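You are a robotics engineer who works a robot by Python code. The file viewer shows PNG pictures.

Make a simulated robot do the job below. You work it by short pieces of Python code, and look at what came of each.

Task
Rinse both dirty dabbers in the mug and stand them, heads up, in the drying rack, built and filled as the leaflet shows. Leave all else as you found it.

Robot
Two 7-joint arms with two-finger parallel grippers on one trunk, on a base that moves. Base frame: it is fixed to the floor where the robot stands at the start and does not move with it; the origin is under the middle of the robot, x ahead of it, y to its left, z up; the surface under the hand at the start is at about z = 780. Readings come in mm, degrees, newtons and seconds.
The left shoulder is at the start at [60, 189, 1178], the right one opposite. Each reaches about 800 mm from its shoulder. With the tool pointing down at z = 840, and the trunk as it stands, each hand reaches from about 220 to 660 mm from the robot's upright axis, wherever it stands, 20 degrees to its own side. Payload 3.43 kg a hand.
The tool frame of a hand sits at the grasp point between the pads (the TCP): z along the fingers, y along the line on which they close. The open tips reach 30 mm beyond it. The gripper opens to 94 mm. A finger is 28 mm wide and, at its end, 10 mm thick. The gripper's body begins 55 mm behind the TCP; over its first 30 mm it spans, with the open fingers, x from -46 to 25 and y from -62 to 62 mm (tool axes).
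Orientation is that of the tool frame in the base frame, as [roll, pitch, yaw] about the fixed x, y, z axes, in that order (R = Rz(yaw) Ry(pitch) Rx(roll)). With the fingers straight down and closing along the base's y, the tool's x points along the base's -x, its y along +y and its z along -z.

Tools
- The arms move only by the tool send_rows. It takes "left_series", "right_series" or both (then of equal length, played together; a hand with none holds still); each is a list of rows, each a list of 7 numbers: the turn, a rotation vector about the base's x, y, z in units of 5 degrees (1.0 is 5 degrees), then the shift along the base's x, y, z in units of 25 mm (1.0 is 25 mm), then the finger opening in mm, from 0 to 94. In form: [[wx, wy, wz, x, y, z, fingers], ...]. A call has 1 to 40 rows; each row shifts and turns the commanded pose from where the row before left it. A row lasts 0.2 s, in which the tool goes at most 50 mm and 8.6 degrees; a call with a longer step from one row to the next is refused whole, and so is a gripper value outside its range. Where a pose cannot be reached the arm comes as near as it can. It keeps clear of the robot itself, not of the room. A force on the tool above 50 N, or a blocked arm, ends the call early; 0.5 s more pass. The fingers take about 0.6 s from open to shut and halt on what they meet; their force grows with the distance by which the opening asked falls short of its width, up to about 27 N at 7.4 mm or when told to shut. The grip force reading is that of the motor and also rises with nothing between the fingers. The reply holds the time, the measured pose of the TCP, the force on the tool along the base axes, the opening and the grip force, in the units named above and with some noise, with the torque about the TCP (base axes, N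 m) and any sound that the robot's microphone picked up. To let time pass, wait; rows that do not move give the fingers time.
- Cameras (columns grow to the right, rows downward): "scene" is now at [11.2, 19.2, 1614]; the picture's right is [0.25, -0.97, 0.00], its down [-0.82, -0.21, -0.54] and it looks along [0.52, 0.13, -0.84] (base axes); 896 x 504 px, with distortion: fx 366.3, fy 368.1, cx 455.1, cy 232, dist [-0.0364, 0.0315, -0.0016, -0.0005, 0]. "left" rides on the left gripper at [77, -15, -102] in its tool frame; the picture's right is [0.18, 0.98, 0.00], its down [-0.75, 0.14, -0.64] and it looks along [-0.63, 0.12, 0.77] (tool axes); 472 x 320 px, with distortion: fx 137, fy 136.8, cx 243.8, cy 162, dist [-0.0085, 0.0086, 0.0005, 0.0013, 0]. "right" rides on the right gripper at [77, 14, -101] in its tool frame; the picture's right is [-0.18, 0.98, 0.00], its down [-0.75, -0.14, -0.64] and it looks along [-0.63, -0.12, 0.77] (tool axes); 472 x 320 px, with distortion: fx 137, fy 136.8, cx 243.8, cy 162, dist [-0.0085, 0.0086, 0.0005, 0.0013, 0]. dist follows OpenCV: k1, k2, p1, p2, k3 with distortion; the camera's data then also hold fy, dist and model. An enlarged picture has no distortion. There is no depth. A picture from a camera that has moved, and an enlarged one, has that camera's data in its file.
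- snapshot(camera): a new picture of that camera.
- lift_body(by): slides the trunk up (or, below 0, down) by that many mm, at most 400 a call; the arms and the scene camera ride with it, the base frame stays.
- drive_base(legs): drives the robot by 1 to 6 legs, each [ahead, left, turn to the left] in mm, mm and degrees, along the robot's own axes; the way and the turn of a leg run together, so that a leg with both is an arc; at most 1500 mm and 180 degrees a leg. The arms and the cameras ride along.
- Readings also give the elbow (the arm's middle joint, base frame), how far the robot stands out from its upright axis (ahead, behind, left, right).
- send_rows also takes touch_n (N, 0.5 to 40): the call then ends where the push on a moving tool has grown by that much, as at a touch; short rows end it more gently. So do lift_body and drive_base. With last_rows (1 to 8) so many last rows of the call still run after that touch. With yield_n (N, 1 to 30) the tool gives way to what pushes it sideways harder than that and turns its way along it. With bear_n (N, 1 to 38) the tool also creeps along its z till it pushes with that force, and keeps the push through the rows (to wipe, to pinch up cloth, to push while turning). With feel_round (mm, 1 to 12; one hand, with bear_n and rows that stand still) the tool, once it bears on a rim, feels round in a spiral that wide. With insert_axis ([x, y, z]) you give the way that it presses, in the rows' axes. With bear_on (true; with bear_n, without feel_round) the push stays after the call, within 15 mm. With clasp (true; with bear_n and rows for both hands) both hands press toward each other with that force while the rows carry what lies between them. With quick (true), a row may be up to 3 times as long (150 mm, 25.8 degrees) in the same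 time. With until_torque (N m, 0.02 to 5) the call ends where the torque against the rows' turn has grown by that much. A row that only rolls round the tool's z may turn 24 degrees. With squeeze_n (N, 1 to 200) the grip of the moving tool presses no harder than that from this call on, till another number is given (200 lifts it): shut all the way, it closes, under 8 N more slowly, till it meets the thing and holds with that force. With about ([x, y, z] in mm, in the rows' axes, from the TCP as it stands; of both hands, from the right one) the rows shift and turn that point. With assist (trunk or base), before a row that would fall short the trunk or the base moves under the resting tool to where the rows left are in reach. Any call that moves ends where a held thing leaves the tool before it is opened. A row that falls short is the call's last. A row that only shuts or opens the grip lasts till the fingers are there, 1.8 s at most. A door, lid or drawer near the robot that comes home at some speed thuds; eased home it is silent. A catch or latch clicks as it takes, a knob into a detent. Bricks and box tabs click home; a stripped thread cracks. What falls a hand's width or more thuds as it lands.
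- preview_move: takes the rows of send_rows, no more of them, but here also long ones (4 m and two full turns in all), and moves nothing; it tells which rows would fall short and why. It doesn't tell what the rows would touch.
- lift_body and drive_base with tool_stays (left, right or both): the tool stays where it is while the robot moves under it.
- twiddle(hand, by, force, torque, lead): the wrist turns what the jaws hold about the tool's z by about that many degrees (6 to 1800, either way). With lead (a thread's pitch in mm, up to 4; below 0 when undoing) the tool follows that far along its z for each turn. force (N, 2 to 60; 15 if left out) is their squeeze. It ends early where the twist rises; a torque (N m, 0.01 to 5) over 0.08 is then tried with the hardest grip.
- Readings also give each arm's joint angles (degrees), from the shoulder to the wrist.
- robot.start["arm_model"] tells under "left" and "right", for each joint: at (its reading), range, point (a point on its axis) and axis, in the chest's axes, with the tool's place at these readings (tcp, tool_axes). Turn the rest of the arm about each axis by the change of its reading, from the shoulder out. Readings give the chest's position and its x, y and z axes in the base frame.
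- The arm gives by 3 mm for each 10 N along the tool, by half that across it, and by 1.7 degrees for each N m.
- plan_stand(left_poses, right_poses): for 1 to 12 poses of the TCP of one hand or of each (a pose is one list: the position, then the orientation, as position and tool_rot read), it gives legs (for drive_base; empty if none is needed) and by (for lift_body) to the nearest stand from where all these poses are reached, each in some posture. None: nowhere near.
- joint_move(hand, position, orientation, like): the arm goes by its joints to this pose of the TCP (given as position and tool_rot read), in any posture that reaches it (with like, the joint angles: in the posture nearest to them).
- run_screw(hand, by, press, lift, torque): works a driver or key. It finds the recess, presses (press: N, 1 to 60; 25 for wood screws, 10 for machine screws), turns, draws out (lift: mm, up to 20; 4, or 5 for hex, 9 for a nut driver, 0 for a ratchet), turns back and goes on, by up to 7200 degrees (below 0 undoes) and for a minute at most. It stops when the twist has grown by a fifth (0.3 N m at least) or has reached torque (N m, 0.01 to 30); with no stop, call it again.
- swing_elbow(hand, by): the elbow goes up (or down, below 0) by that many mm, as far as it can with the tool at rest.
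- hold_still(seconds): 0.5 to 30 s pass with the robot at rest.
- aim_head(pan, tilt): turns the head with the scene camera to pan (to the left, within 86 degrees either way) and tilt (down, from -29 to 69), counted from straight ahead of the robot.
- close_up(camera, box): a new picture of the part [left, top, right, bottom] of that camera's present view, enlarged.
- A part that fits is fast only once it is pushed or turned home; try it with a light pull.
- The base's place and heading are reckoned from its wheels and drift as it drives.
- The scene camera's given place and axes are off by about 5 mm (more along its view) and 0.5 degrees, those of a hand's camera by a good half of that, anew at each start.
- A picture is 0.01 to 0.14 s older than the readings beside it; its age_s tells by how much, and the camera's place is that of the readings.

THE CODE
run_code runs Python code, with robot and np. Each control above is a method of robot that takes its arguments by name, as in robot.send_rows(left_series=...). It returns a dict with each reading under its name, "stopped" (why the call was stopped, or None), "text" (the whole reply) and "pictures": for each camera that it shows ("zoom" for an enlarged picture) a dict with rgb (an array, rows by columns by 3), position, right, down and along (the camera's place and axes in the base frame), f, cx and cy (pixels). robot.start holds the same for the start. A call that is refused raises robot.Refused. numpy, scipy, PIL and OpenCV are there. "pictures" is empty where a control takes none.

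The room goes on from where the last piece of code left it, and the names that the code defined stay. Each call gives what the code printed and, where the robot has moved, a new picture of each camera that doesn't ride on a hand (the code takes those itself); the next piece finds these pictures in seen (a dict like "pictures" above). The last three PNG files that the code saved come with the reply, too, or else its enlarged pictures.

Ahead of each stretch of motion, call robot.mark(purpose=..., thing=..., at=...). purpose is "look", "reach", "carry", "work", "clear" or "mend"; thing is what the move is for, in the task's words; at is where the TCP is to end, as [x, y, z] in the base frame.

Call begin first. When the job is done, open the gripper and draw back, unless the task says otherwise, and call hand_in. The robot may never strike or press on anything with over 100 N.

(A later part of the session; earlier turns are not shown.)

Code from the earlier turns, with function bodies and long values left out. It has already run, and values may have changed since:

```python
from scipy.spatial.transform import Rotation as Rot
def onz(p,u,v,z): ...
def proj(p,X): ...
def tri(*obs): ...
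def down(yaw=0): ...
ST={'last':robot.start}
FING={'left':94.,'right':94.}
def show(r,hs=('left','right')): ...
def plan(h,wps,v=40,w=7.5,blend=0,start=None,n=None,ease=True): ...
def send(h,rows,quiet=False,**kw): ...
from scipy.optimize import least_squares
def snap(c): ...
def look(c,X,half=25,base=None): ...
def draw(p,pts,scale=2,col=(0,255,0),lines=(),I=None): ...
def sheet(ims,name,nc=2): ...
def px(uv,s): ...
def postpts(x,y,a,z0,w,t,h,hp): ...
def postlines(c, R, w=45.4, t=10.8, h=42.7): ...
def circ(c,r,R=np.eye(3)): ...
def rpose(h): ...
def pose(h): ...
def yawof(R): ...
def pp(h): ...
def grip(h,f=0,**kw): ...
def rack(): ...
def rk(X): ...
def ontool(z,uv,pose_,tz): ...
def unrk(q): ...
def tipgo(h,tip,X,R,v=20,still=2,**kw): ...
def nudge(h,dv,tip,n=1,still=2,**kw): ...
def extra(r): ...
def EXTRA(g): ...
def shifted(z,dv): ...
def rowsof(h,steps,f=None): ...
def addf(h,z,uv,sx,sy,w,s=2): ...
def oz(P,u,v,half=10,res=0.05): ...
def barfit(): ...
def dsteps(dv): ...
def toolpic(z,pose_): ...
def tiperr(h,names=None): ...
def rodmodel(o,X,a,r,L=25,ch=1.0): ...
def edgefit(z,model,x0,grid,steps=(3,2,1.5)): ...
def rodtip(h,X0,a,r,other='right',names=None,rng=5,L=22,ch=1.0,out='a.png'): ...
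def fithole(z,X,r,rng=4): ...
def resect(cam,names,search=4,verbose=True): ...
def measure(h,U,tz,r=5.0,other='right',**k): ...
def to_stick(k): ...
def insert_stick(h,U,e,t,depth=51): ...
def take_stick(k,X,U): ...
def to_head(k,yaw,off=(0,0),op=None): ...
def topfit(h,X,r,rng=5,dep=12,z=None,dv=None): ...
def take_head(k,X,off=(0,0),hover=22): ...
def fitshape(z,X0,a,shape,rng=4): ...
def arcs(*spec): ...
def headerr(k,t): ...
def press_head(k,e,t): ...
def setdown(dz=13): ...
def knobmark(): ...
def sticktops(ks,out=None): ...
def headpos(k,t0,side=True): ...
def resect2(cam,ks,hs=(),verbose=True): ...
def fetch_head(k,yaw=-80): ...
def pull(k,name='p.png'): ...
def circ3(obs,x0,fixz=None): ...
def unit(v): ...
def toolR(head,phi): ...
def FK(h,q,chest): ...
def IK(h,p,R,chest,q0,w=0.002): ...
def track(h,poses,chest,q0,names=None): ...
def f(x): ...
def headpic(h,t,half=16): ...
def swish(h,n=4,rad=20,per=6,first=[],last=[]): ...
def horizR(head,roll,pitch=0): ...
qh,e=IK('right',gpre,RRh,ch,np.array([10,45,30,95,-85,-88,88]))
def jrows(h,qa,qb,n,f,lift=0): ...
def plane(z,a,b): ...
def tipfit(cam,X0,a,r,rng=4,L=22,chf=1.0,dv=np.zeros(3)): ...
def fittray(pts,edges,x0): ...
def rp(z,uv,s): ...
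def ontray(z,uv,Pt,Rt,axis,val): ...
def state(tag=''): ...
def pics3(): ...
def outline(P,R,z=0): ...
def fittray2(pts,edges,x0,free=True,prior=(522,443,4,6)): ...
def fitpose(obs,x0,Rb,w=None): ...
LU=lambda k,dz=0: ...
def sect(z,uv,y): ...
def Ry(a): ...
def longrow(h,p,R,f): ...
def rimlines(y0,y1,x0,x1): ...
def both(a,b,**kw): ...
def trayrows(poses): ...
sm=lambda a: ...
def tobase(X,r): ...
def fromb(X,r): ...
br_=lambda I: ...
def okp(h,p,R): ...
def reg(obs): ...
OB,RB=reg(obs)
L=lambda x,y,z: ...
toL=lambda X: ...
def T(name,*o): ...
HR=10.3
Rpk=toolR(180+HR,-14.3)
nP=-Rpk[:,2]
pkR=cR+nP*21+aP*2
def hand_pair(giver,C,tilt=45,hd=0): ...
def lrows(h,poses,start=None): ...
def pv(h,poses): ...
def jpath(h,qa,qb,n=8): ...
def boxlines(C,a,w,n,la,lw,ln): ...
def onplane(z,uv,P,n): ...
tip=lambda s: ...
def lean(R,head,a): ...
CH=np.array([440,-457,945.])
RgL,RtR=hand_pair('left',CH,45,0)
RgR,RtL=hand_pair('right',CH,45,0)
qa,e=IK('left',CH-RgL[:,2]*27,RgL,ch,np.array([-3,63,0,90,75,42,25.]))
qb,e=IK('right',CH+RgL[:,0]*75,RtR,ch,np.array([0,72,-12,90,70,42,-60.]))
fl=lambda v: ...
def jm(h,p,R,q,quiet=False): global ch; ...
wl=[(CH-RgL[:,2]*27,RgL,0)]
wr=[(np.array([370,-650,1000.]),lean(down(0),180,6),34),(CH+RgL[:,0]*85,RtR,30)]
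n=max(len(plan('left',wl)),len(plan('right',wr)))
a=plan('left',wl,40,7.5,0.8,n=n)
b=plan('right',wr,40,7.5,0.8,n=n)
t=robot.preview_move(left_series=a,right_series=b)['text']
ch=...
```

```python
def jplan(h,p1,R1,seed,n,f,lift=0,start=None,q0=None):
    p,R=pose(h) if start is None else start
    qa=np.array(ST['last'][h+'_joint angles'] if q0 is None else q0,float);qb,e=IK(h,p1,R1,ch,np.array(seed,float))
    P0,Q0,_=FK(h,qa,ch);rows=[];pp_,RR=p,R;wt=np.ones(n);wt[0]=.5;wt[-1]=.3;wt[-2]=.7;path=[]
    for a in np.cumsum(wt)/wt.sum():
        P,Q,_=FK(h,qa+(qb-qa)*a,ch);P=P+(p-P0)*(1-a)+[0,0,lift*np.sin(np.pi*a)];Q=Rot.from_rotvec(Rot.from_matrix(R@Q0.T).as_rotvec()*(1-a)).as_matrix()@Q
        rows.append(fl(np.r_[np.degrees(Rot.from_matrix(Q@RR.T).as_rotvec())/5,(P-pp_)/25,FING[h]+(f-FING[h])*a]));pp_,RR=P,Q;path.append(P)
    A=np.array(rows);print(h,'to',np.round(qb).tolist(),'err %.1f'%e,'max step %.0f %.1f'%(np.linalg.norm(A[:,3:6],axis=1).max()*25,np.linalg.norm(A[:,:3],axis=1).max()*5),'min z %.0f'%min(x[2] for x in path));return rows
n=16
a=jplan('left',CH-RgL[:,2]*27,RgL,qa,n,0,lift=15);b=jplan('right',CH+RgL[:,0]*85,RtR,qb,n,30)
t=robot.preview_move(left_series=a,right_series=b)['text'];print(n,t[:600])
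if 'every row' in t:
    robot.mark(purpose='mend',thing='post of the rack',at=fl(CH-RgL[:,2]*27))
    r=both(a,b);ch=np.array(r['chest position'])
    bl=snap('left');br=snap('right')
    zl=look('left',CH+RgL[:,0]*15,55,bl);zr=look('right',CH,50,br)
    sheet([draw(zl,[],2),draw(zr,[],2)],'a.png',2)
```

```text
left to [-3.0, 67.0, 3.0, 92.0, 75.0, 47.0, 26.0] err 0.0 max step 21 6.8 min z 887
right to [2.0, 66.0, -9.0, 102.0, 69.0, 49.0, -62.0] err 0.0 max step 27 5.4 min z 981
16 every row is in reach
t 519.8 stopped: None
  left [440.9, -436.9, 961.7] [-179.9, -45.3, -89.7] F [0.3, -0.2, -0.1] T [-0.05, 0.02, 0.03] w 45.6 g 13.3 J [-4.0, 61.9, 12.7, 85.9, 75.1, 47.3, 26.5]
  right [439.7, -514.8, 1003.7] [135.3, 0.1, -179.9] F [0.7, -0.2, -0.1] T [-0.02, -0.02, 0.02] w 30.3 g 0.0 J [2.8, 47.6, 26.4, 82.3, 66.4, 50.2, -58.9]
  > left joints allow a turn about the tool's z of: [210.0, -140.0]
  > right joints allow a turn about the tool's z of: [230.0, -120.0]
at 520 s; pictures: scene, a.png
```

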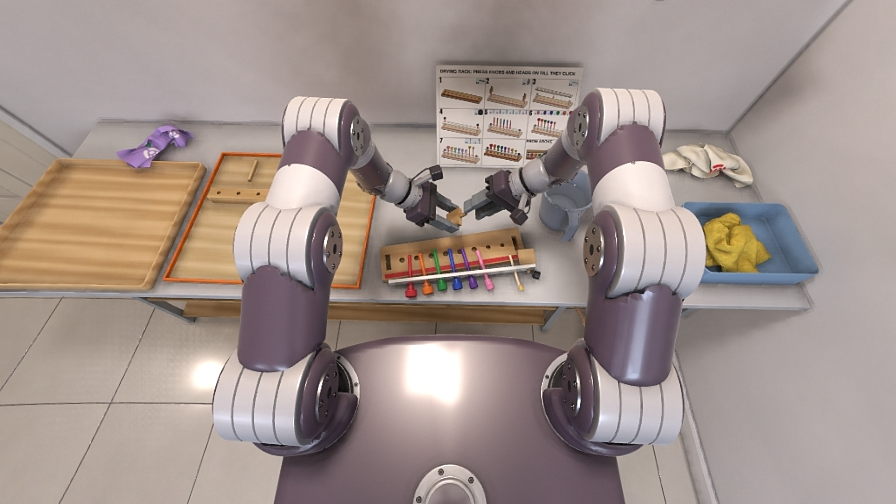

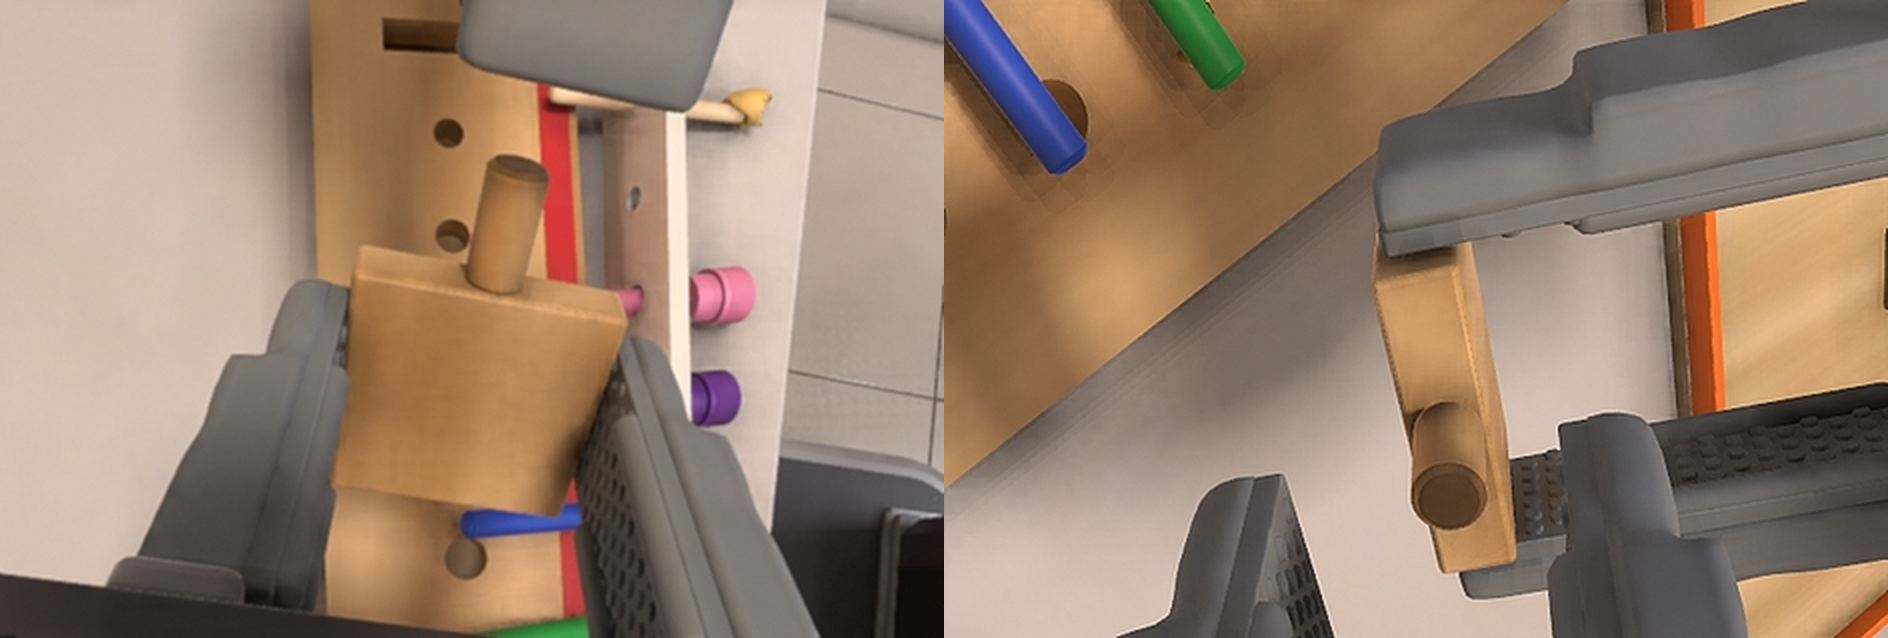

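```python
def pnp(z,obs,P0,R0,wp=0.0):
    def f(x):
        Q=Rot.from_rotvec(np.radians(x[3:])).as_matrix()@R0
        return np.r_[np.concatenate([proj(z,P0+x[:3]+Q@np.array(m,float))-np.array(uv) for m,uv in obs]),x[3:]*wp]
    s=least_squares(f,np.zeros(6));print('  res %.2f'%abs(s.fun).max());return P0+s.x[:3],Rot.from_rotvec(np.radians(s.x[3:])).as_matrix()@R0
pl,Rl=pose('left');pr,Rr=pose('right')
# post frame = giver tool axes; origin at post's centre
hw,ht,hl=22.4,5.8,21.3
ol=[((hl,-hw,-ht),(351,274)),((hl,hw,-ht),(627,325)),((-hl,-hw,-ht),(333,483)),((-hl,hw,-ht),(559,515)),((hl,-hw,ht),(359,246)),((hl,hw,ht),(620,295)),((hl+20.3,0,0),(521,168))]
P1,Q1=pnp(zl,[(m,px(uv,2)) for m,uv in ol],pl+Rl@np.array([0,0,27]),Rl)
print('in left',Rl.T@(P1-pl),np.degrees(Rot.from_matrix(Rl.T@Q1).as_rotvec()))
print('in right via left',Rr.T@(P1-pr),np.round(Rr.T@Q1,3))
print(Rr.T@Rl)
orr=[((hl,hw,ht),(1374,277)),((hl,hw,-ht),(1455,263)),((hl,-hw,ht),(1441,571)),((hl,-hw,-ht),(1516,562)),((hl+20.3,0,0),(1449,496))]
P2,Q2=pnp(zr,[(m,px((uv[0]-944,uv[1]),2)) for m,uv in orr],P1,Q1,wp=0.5)
print('in right',Rr.T@(P2-pr),np.round(Rr.T@Q2,3))
X,e=tri((zl,*px((521,168),2)),(zr,*px((1449-944,496),2)));print('peg end',Rr.T@(X-pr),Rl.T@(X-pl),e)
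```

```text
res 3.23
in left [-1.  -0.  26.9] [-0.5  3.2 -0.2]
in right via left [-0.4 -3.4 87.4] [[-0.   1.   0. ]
 [ 0.1  0.  -1. ]
 [-1.  -0.  -0.1]]
[[-0.  1. -0.]
 [ 0. -0. -1.]
 [-1. -0. -0.]]
  res 1.80
in right [-2.  -0.2 86.7] [[ 0.  1. -0.]
 [ 0. -0. -1.]
 [-1.  0. -0.]]
peg end [-0.9  0.5 46.1] [40.3 -0.4 23.1] [0.4, 0.4]
at 520 s; pictures: none, as the robot has not moved
```

```python
np.set_printoptions(precision=2,suppress=True)
print(Rr.T@Q2)
d=Rr@np.array([-0.9,0.0,61])
r=send('right',rowsof('right',[(d*0.6,2),(d*0.4,3)],24),touch_n=4)
bl=snap('left');br=snap('right')
zl=look('left',CH+RgL[:,0]*15,55,bl);zr=look('right',CH,50,br)
sheet([draw(zl,[],2),draw(zr,[],2)],'a.png',2)
```

```text
[[ 0.03  1.   -0.  ]
 [ 0.02 -0.   -1.  ]
 [-1.    0.03 -0.02]]
t 522.9 stopped: None
  right [439.6, -475.1, 961.9] [135.1, -0.1, -179.9] F [0.0, -0.1, -0.7] T [-0.03, 0.04, -0.03] w 24.0 g 0.0 J [-2.6, 54.2, 27.9, 76.9, 72.9, 47.5, -61.0]
  > right joints allow a turn about the tool's z of: [230.0, -120.0]
at 523 s; pictures: scene, a.png
```

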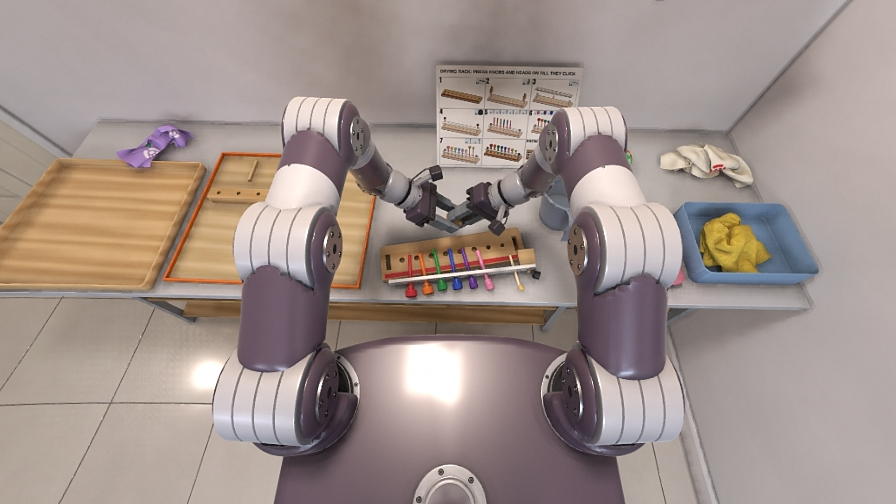

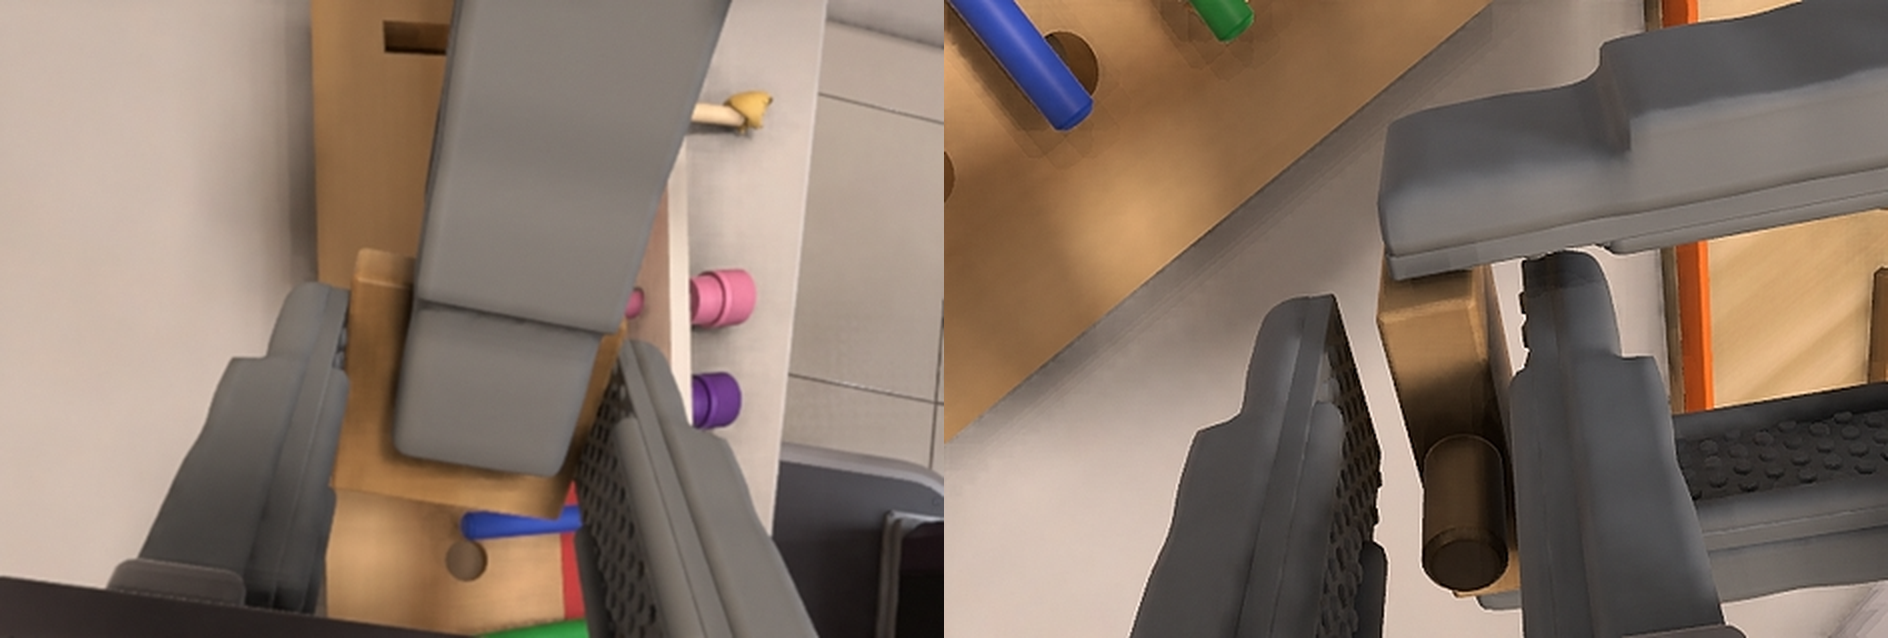

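```python
pr,Rr=pose('right')
ys=[]
for uv in [(1381,319),(1474,303)]:
    X=onplane(zr,px((uv[0]-944,uv[1]),2),pr+Rr[:,0]*21.8,Rr[:,0]);print(Rr.T@(X-pr));ys.append((Rr.T@(X-pr))[1])
for uv in [(1334,296),(1523,262)]:
    X=onplane(zr,px((uv[0]-944,uv[1]),2),pr+Rr[:,0]*14,Rr[:,0]);print('tip',Rr.T@(X-pr))
dy=np.mean(ys);print(dy)
if abs(dy)>0.6: send('right',rowsof('right',[(Rr[:,1]*dy,1)]),quiet=True)
r=grip('right',0,squeeze_n=22);show(r)
```

```text
[21.8  -2.91  5.75]
[21.8   7.77  5.72]
tip [ 14.   -12.65  29.14]
tip [14.   13.05 29.3 ]
2.4302284704849093
t 524.4 stopped: None
  right [439.0, -473.8, 962.6] [135.3, -0.1, 179.9] F [0.2, -0.9, 0.4] T [-0.06, -0.03, 0.17] w 11.3 g 17.8 J [-2.9, 53.8, 28.0, 77.1, 73.1, 47.2, -60.7]
  > right joints allow a turn about the tool's z of: [230.0, -120.0]
t 524.4 stopped: None
  left [440.8, -436.5, 961.5] [179.9, -45.2, -90.0] F [1.0, 1.3, 0.8] T [0.03, 0.01, -0.15] w 45.6 g 12.5 J [-4.0, 62.0, 12.6, 85.8, 74.6, 47.3, 26.8]
  right [439.0, -473.8, 962.6] [135.3, -0.1, 179.9] F [0.2, -0.9, 0.4] T [-0.06, -0.03, 0.17] w 11.3 g 17.8 J [-2.9, 53.8, 28.0, 77.1, 73.1, 47.2, -60.7]
  > right joints allow a turn about the tool's z of: [230.0, -120.0]
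at 524 s; pictures: scene
```

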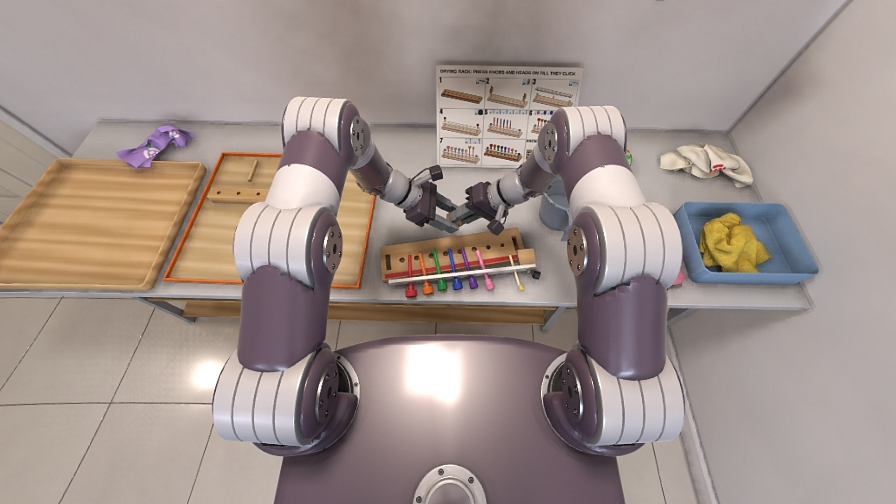

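```python
pl,Rl=pose('left')
robot.mark(purpose='mend',thing='post of the rack',at=fl(pl-Rl[:,2]*45))
r=send('left',[[0,0,0,0,0,0,60.]]+rowsof('left',[(-Rl[:,2]*12,1),(-Rl[:,2]*33,2)],60));show(r,('right',))
pr,Rr=pose('right');Pc=pr+Rr[:,2]*27
zl=look('left',Pc,38);zr=look('right',Pc,42);zs=look('scene',Pc,42)
sheet([draw(zl,[],2),draw(zr,[],2)],'a.png',2);draw(zs,[],1.5).save('b.png')
```

```text
t 526.4 stopped: None
  left [441.9, -405.8, 996.0] [179.9, -45.2, -89.9] F [0.1, 0.3, 0.0] T [-0.05, 0.02, -0.04] w 60.3 g 0.1 J [0.2, 56.9, 11.9, 89.5, 69.3, 49.4, 29.0]
  > left joints allow a turn about the tool's z of: [210.0, -140.0]
t 526.4 stopped: None
  right [439.1, -473.6, 962.7] [135.2, -0.2, 179.6] F [0.6, -0.2, 0.0] T [0.03, -0.01, 0.0] w 11.3 g 17.8 J [-2.9, 53.8, 28.0, 77.1, 73.3, 47.2, -60.7]
  > left joints allow a turn about the tool's z of: [210.0, -140.0]
at 526 s; pictures: scene, a.png, b.png
```

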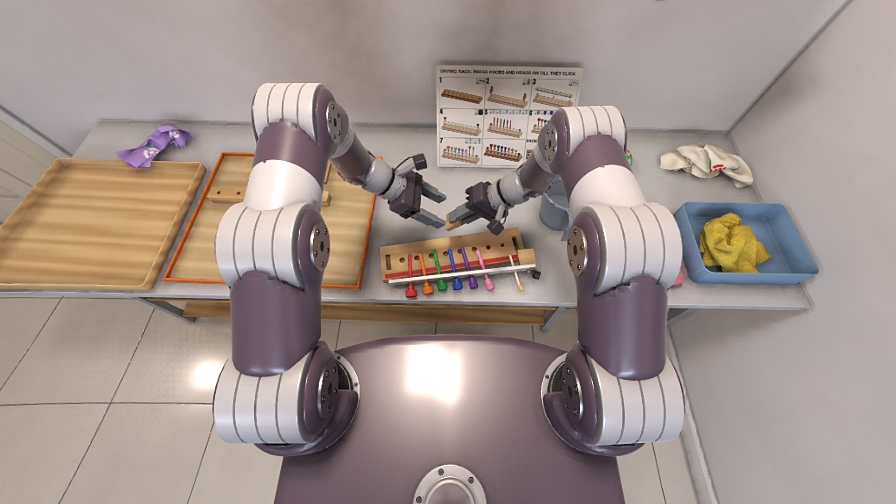

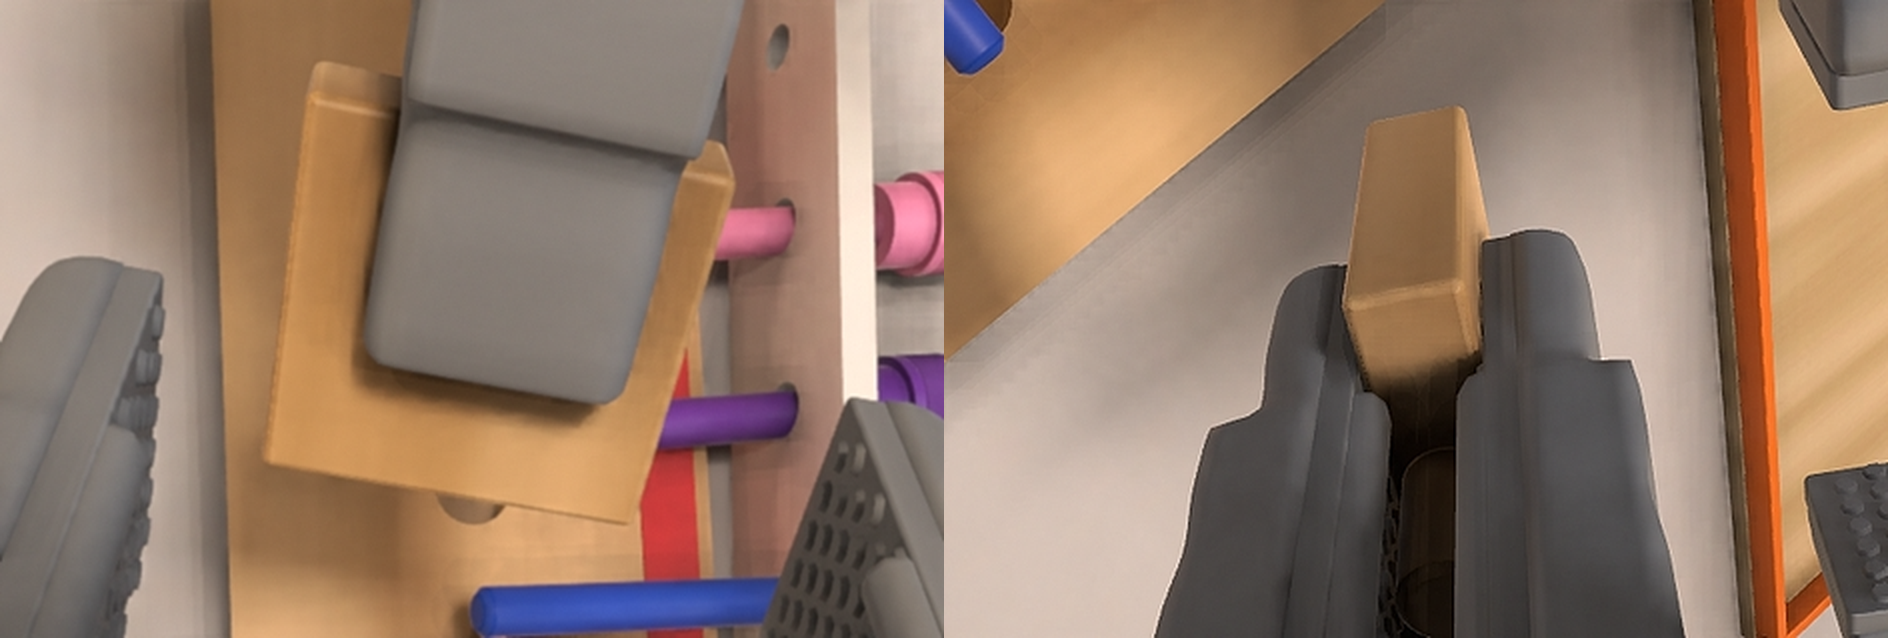

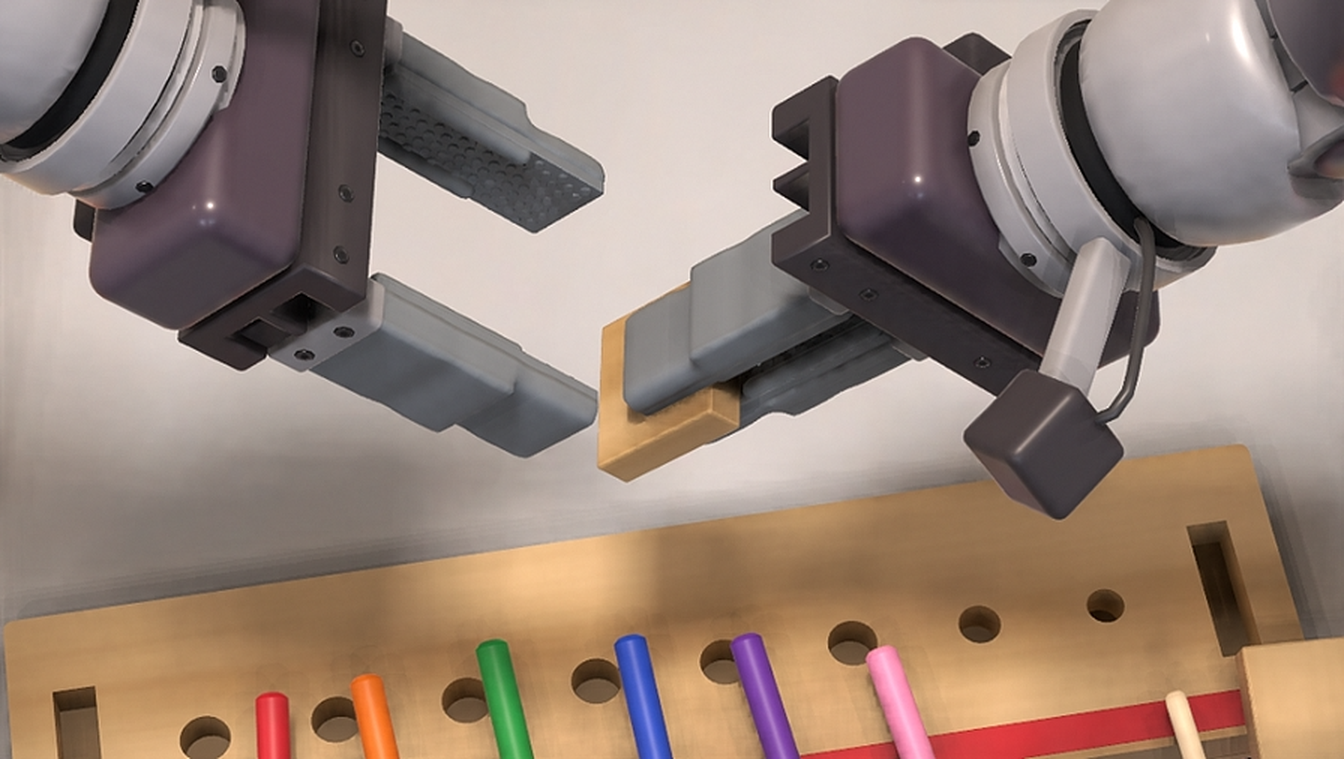

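```python
def intool(h,z,uv,ax,val,P=None):
    p,R=pose(h) if P is None else P;X=onplane(z,uv,p+R[:,ax]*val,R[:,ax]);return R.T@(X-p)
for nm,uv in [('sh far',(304,97)),('sh near',(735,185)),('bot far',(262,462)),('bot near',(630,524))]: print(nm,intool('right',zl,px(uv,2),1,5.4))
for nm,uv in [('f far a',(392,165)),('f far b',(365,335)),('f near a',(680,185)),('f near b',(627,385))]: print(nm,intool('right',zl,px(uv,2),1,13))
for nm,uv in [('sh',(1343,300)),('sh',(1464,279)),('bot',(1366,123)),('bot',(1466,105))]: print(nm,intool('right',zr,px((uv[0]-944,uv[1]),2),0,21.8))
print(tri((zl,*px((630,524),2)),(zr,*px((1466-944,105),2)),(zs,*px((598,464),1.5))))
Pb=L(0,-0.2,800.2+47+14)
b=jplan('right',Pb,down(HR),[-3,75,0,90,0,15,0],12,0,lift=25)
print(robot.preview_move(right_series=b)['text'][:300])
```

```text
sh far [-22.56   5.4    5.28]
sh near [22.92  5.4   5.41]
bot far [-22.27   5.4   47.89]
bot near [22.64  5.4  47.69]
f far a [-12.83  13.     7.58]
f far b [-12.79  13.    25.97]
f near a [15.78 13.    3.96]
f near b [16.11 13.   26.19]
sh [21.8  -5.48  7.07]
sh [21.8   6.02  7.06]
bot [21.8  -5.82 49.31]
bot [21.8   6.11 49.  ]
(array([ 417.12, -435.51,  933.52]), [0.3, 0.3, 0.5])
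right to [-2.0, 77.0, -2.0, 86.0, -0.0, 19.0, -8.0] err 0.0 max step 19 5.6 min z 861
every row is in reach
at 526 s; pictures: scene
```

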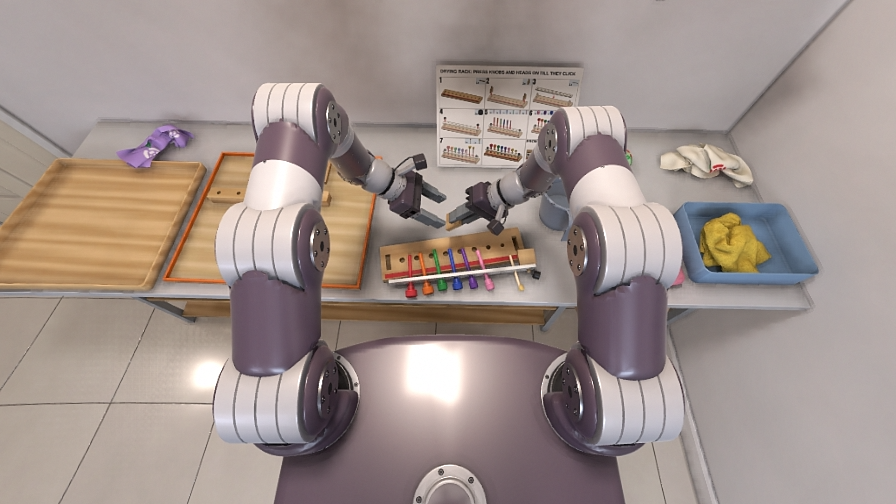

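```python
def trace(h,rows,off):
    p,R=pose(h)
    for r_ in rows:
        p=p+np.array(r_[3:6])*25;R=Rot.from_rotvec(np.radians(np.array(r_[:3])*5)).as_matrix()@R;print(np.round(toL(p+R@np.array(off,float))),end=' ')
    print()
trace('right',b,[0,0,48])
robot.mark(purpose='mend',thing='post of the rack',at=fl(L(0,0,835.5)))
r=send('right',b);ch=np.array(r['chest position'])
S=L(0,0,806)
zl=look('left',S,36);zr=look('right',S,40);zs=look('scene',S,36)
sheet([draw(zl,[],2),draw(zr,[],2)],'a.png',2);draw(zs,[],1.5).save('b.png')
```

```text
[ 12. 179. 923.] [ -1. 164. 913.] [-11. 146. 904.] [-18. 126. 894.] [-23. 106. 884.] [-25.  86. 874.] [-25.  66. 862.] [-22.  47. 850.] [-16.  29. 838.] [ -9.  13. 825.] [ -3.   4. 817.] [ -0.  -0. 813.] 
t 529.3 stopped: None
  right [455.6, -625.6, 861.0] [179.4, -0.2, -169.4] F [0.7, 0.3, -0.3] T [-0.01, -0.04, 0.0] w 11.3 g 17.9 J [-1.5, 67.1, 18.2, 73.7, 1.5, 21.1, -9.7]
  > right joints allow a turn about the tool's z of: [180.0, -160.0]
at 529 s; pictures: scene, a.png, b.png
```

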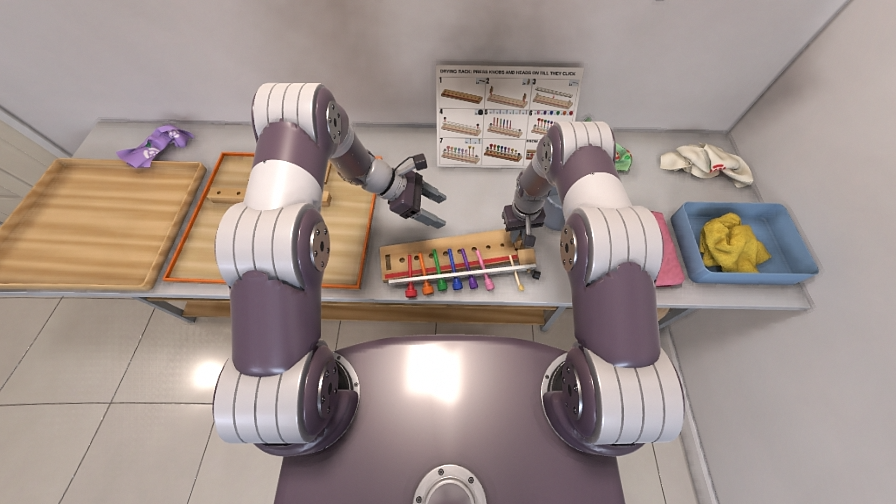

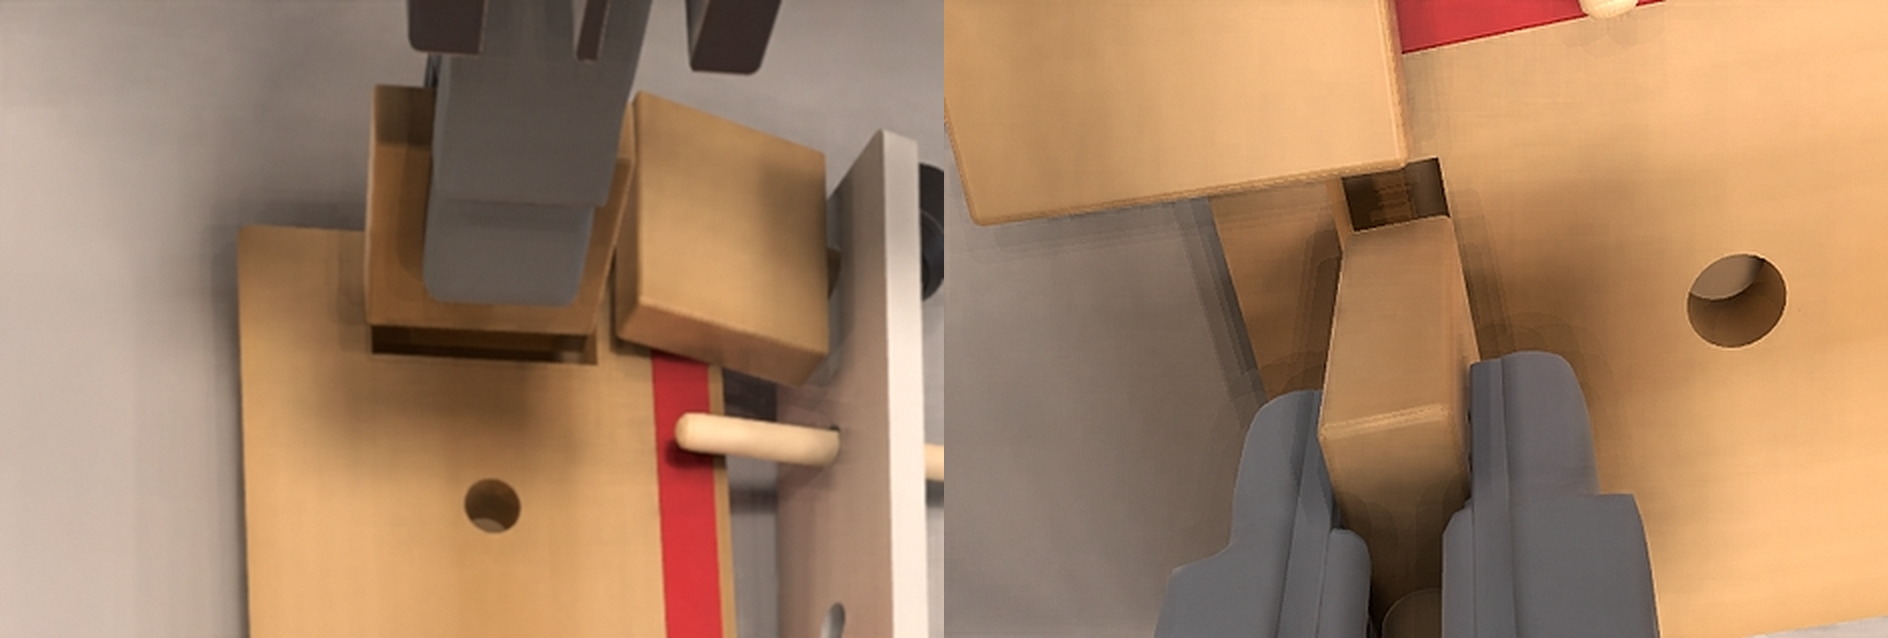

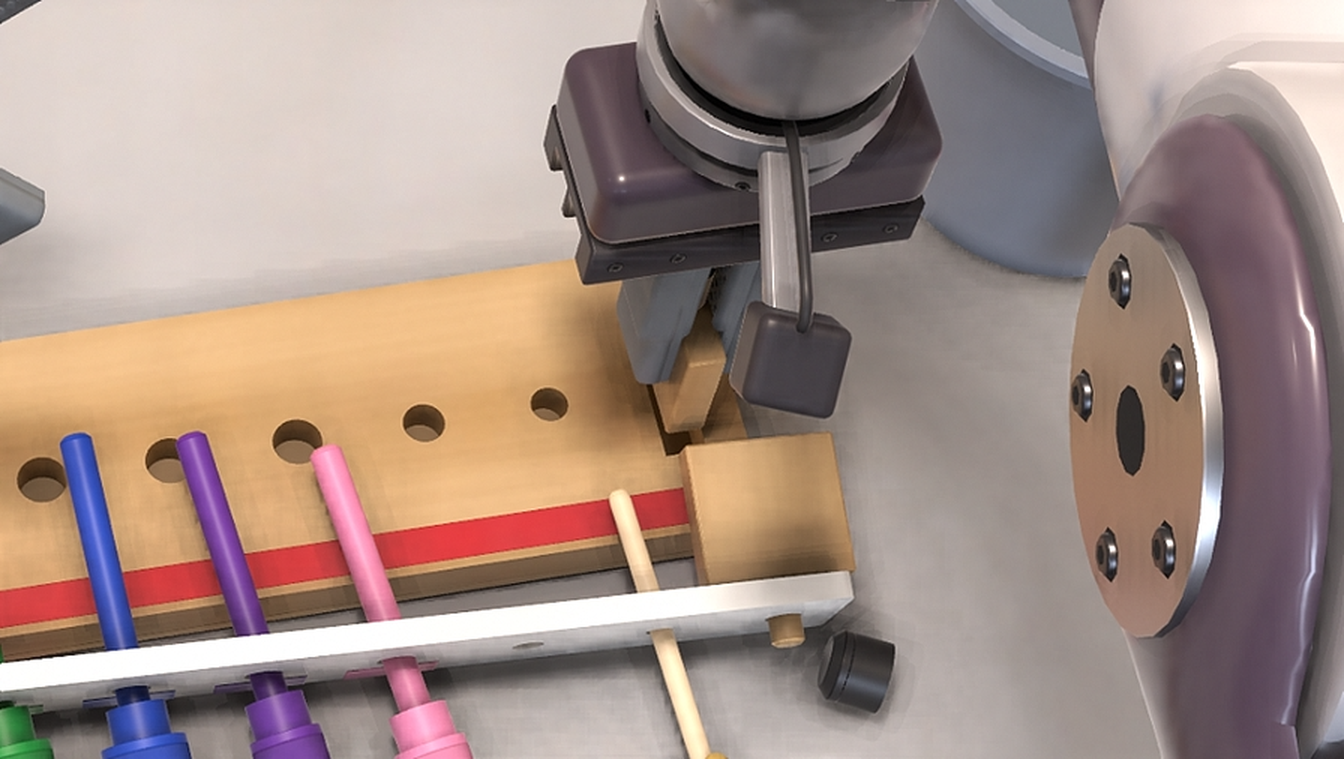

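```python
A,e1=tri((zl,*px((598,364),2)),(zr,*px((1438-944,157),2)));B,e2=tri((zl,*px((595,333),2)),(zr,*px((1450-944,215),2)))
print(toL(A),e1,toL(B),e2,'diff',RB.T@(B-A))
h=(B-A)[2]
s1=toL(onz(zl,*px((371,352),2),800.2));s2=toL(onz(zl,*px((598,364),2),800.2));b1=toL(onz(zl,*px((366,323),2),800.2+h));b2=toL(onz(zl,*px((595,333),2),800.2+h));print(s1,s2,b1,b2,'dx',(b1+b2-s1-s2)/2)
t1=toL(onz(zr,*px((1438-944,157),2),800.2));t2=toL(onz(zr,*px((1346-944,195),2),800.2));c1=toL(onz(zr,*px((1450-944,215),2),800.2+h));c2=toL(onz(zr,*px((1351-944,233),2),800.2+h));print(t1,t2,c1,c2,'dy',(c1+c2-t1-t2)/2)
print(np.degrees(Rot.from_matrix(pose('right')[1]@down(HR).T).as_rotvec()),np.degrees(Rot.from_matrix(rpose('right')[1]@down(HR).T).as_rotvec()))
```

```text
[-24.34   7.75 805.98] [1.1, 1.1] [-21.77   8.58 816.17] [1.1, 1.1] diff [ 2.57  0.83 10.19]
[ 21.02   4.35 800.2 ] [-26.32   4.42 800.2 ] [ 22.5    5.74 810.39] [-23.78   5.24 810.39] dx [ 2.01  1.1  10.19]
[-21.52   6.69 800.2 ] [-19.27  -4.36 800.2 ] [-18.64   7.46 810.39] [-18.69  -3.43 810.39] dy [ 1.73  0.85 10.19]
[0.49 0.36 0.37] [0.55 0.31 0.3 ]
at 529 s; pictures: none, as the robot has not moved
```

```python
p,R=pose('right');z0=rpose('right')[0][2]
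rv=np.array([-0.5,-0.33,-0.33])/5
d=RB@np.array([-2.4,-0.45,-6])
rows=[fl(np.r_[rv,d/25,0])]+rowsof('right',[([0,0,-3],2),([0,0,-16],6)],0)
r=send('right',rows,touch_n=4);print('went down',z0-rpose('right')[0][2])
zl=look('left',S,36);zr=look('right',S,40)
sheet([draw(zl,[],2),draw(zr,[],2)],'a.png',2)
```

```text
t 531.1 stopped: stopped in row 6 (right hand): the force on the tool changed by as much as was asked; the commanded pose now lies on the row's line, as far along as the tool got
  right [452.5, -627.3, 850.3] [-179.7, 0.1, -170.0] F [0.4, -0.1, -0.3] T [-0.04, -0.08, 0.03] w 11.3 g 17.8 J [-1.7, 68.4, 18.7, 73.1, -0.8, 19.7, -6.9]
  > right joints allow a turn about the tool's z of: [180.0, -160.0]
  > stopped in row 6 (right hand): the force on the tool changed by as much as was asked; the commanded pose now lies on the row's line, as far along as the tool got
went down 10.700000000000045
at 531 s; pictures: scene, a.png
```

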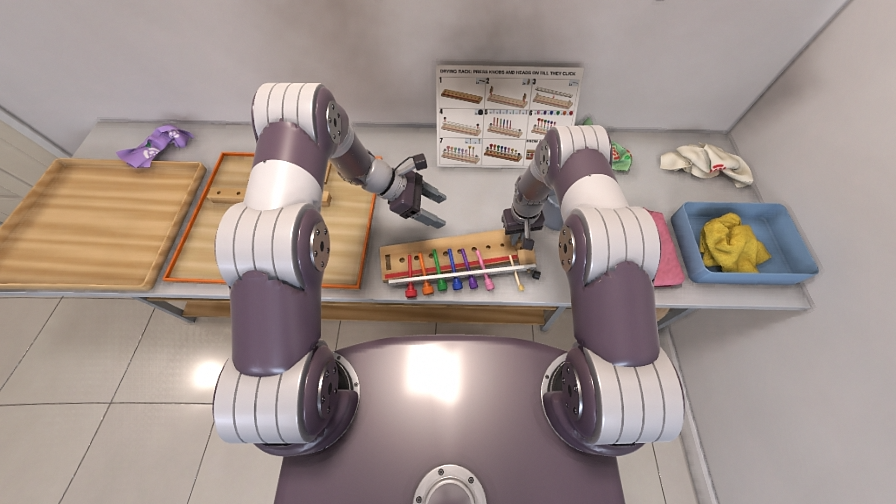

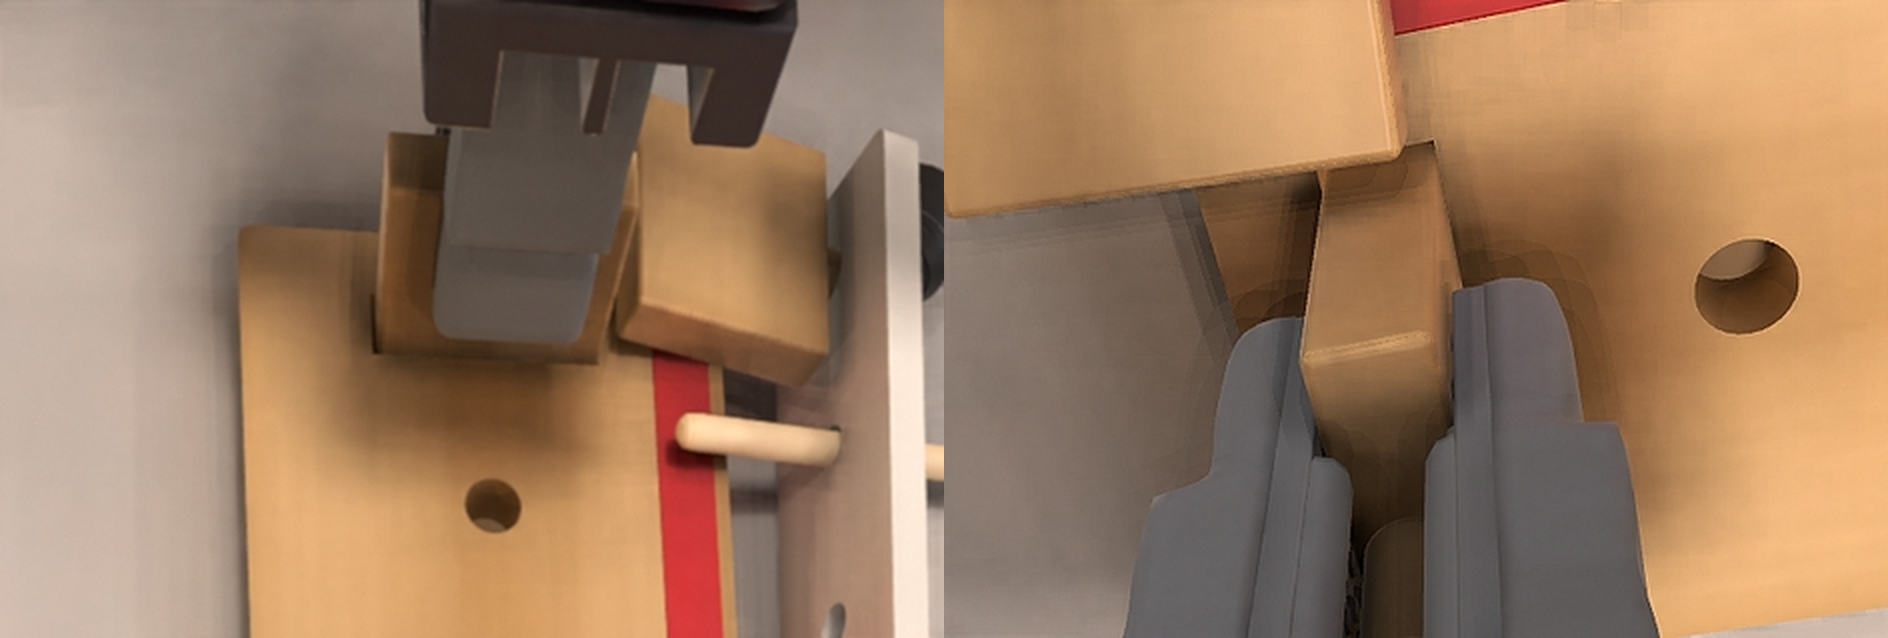

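```python
d=RB@np.array([0.8,0.4,0.3])
r=send('right',rowsof('right',[(d,1),([0,0,-3],2),([0,0,-12],4)],0),touch_n=5);print('went down',z0-rpose('right')[0][2])
zl=look('left',S,36);zr=look('right',S,40)
sheet([draw(zl,[],2),draw(zr,[],2)],'a.png',2)
```

```text
t 533.2 stopped: stopped in row 7 (right hand): the force on the tool changed by as much as was asked; the commanded pose now lies on the row's line, as far along as the tool got
  right [452.5, -627.2, 837.9] [-179.8, 0.0, -170.0] F [-0.2, -1.2, 0.3] T [-0.01, 0.0, 0.01] w 11.3 g 17.5 J [-1.7, 70.9, 18.4, 70.9, -0.8, 19.8, -6.9]
  > right joints allow a turn about the tool's z of: [180.0, -160.0]
  > stopped in row 7 (right hand): the force on the tool changed by as much as was asked; the commanded pose now lies on the row's line, as far along as the tool got
went down 23.100000000000023
at 533 s; pictures: scene, a.png
```

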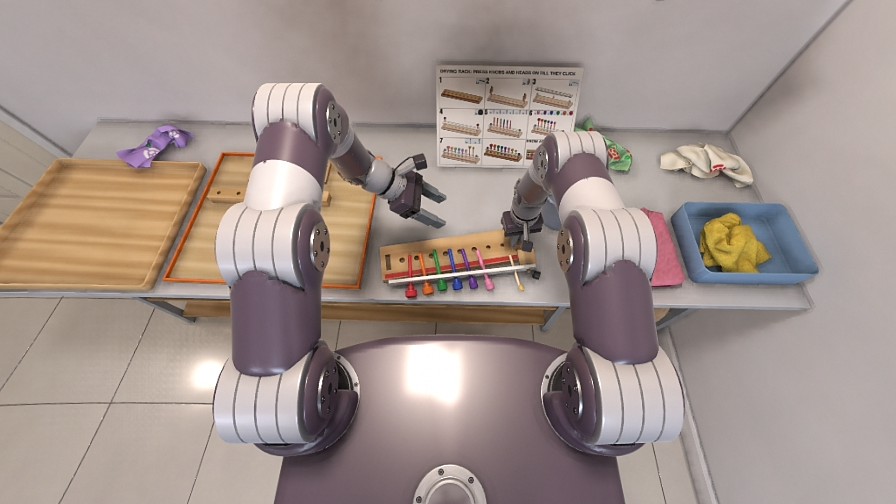

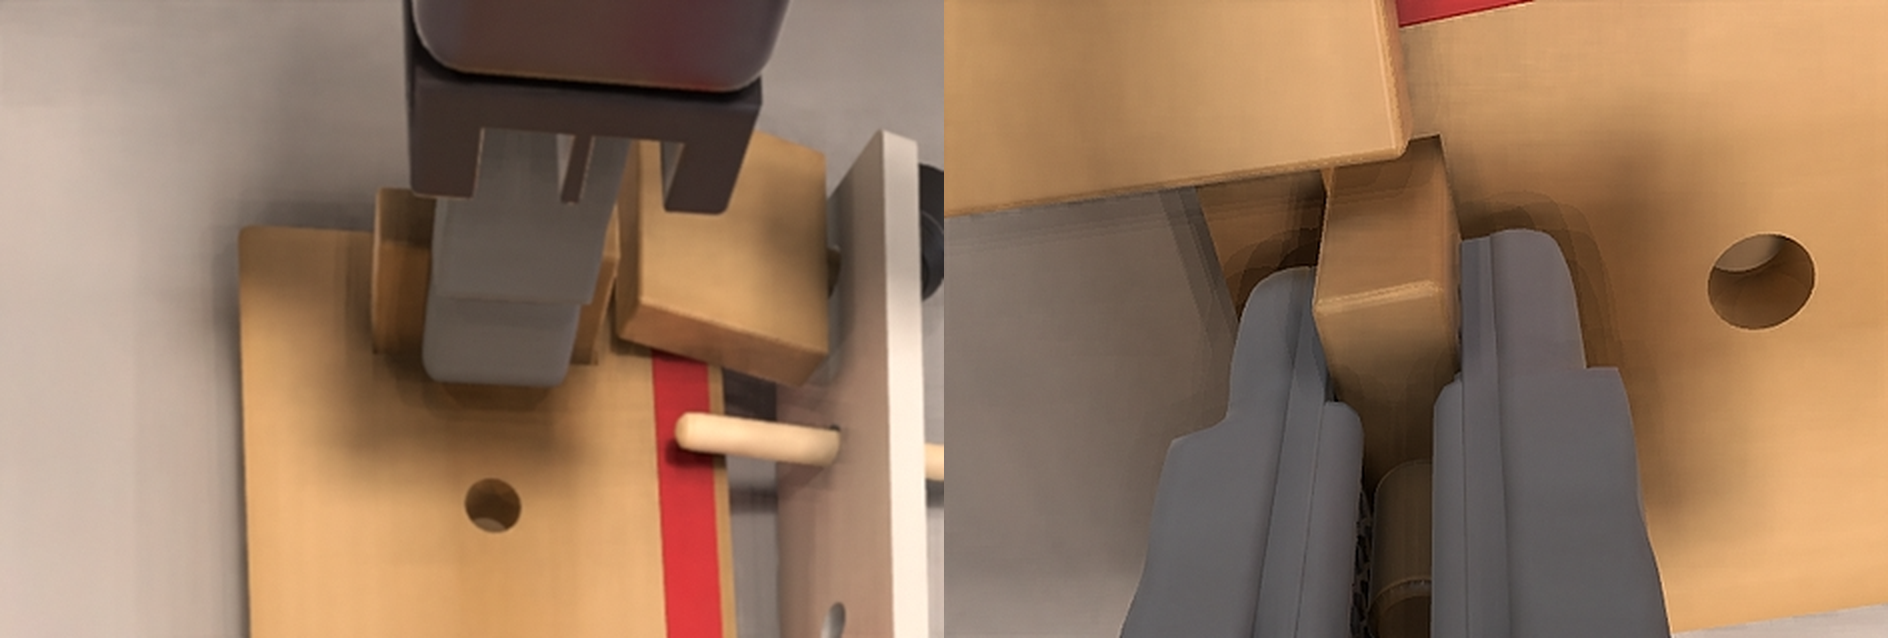

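```python
p,R=pose('right')
robot.mark(purpose='mend',thing='second post of the rack',at=fl(pkR))
up=p+[0,0,58]
a=[[0,0,0,0,0,0,28.]]+rowsof('right',[([0,0,22],1),([0,0,36],1)],30)
q0=IK('right',up+(FK('right',np.array(ST['last']['right_joint angles']),ch)[0]-p),R,ch,np.array(ST['last']['right_joint angles']))[0]
FING['right']=30
b=jplan('right',pkR+nP*48,Rpk,q0,6,49,lift=6,start=(up,R),q0=q0)
trace('right',a+b,[-14,0,30])
t=robot.preview_move(right_series=a+b)['text'];print(t[:300])
if 'every row' in t:
    r=send('right',a+b);ch=np.array(r['chest position'])
    zl=look('left',L(-60,5,810),55);zr=look('right',L(-60,-5,810),60)
    sheet([draw(zl,[],2),draw(zr,[],2)],'a.png',2)
```

```text
right to [3.0, 52.0, 32.0, 98.0, -13.0, -15.0, -1.0] err 0.0 max step 18 3.3 min z 881
[ 13.   1. 808.] [ 13.   1. 830.] [ 13.   1. 866.] [  6.  -4. 864.] [ -8. -13. 862.] [-23. -17. 859.] [-39. -18. 857.] [-50. -17. 855.] [-55. -16. 855.] 
every row is in reach
t 536.0 stopped: None
  right [383.6, -657.3, 880.0] [180.0, 14.5, -169.8] F [-0.1, -0.5, -0.3] T [0.0, 0.02, 0.0] w 48.9 g 0.0 J [4.8, 51.7, 31.1, 98.6, -13.6, -16.0, -0.9]
  > right joints allow a turn about the tool's z of: [170.0, -320.0]
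at 536 s; pictures: scene, a.png
```

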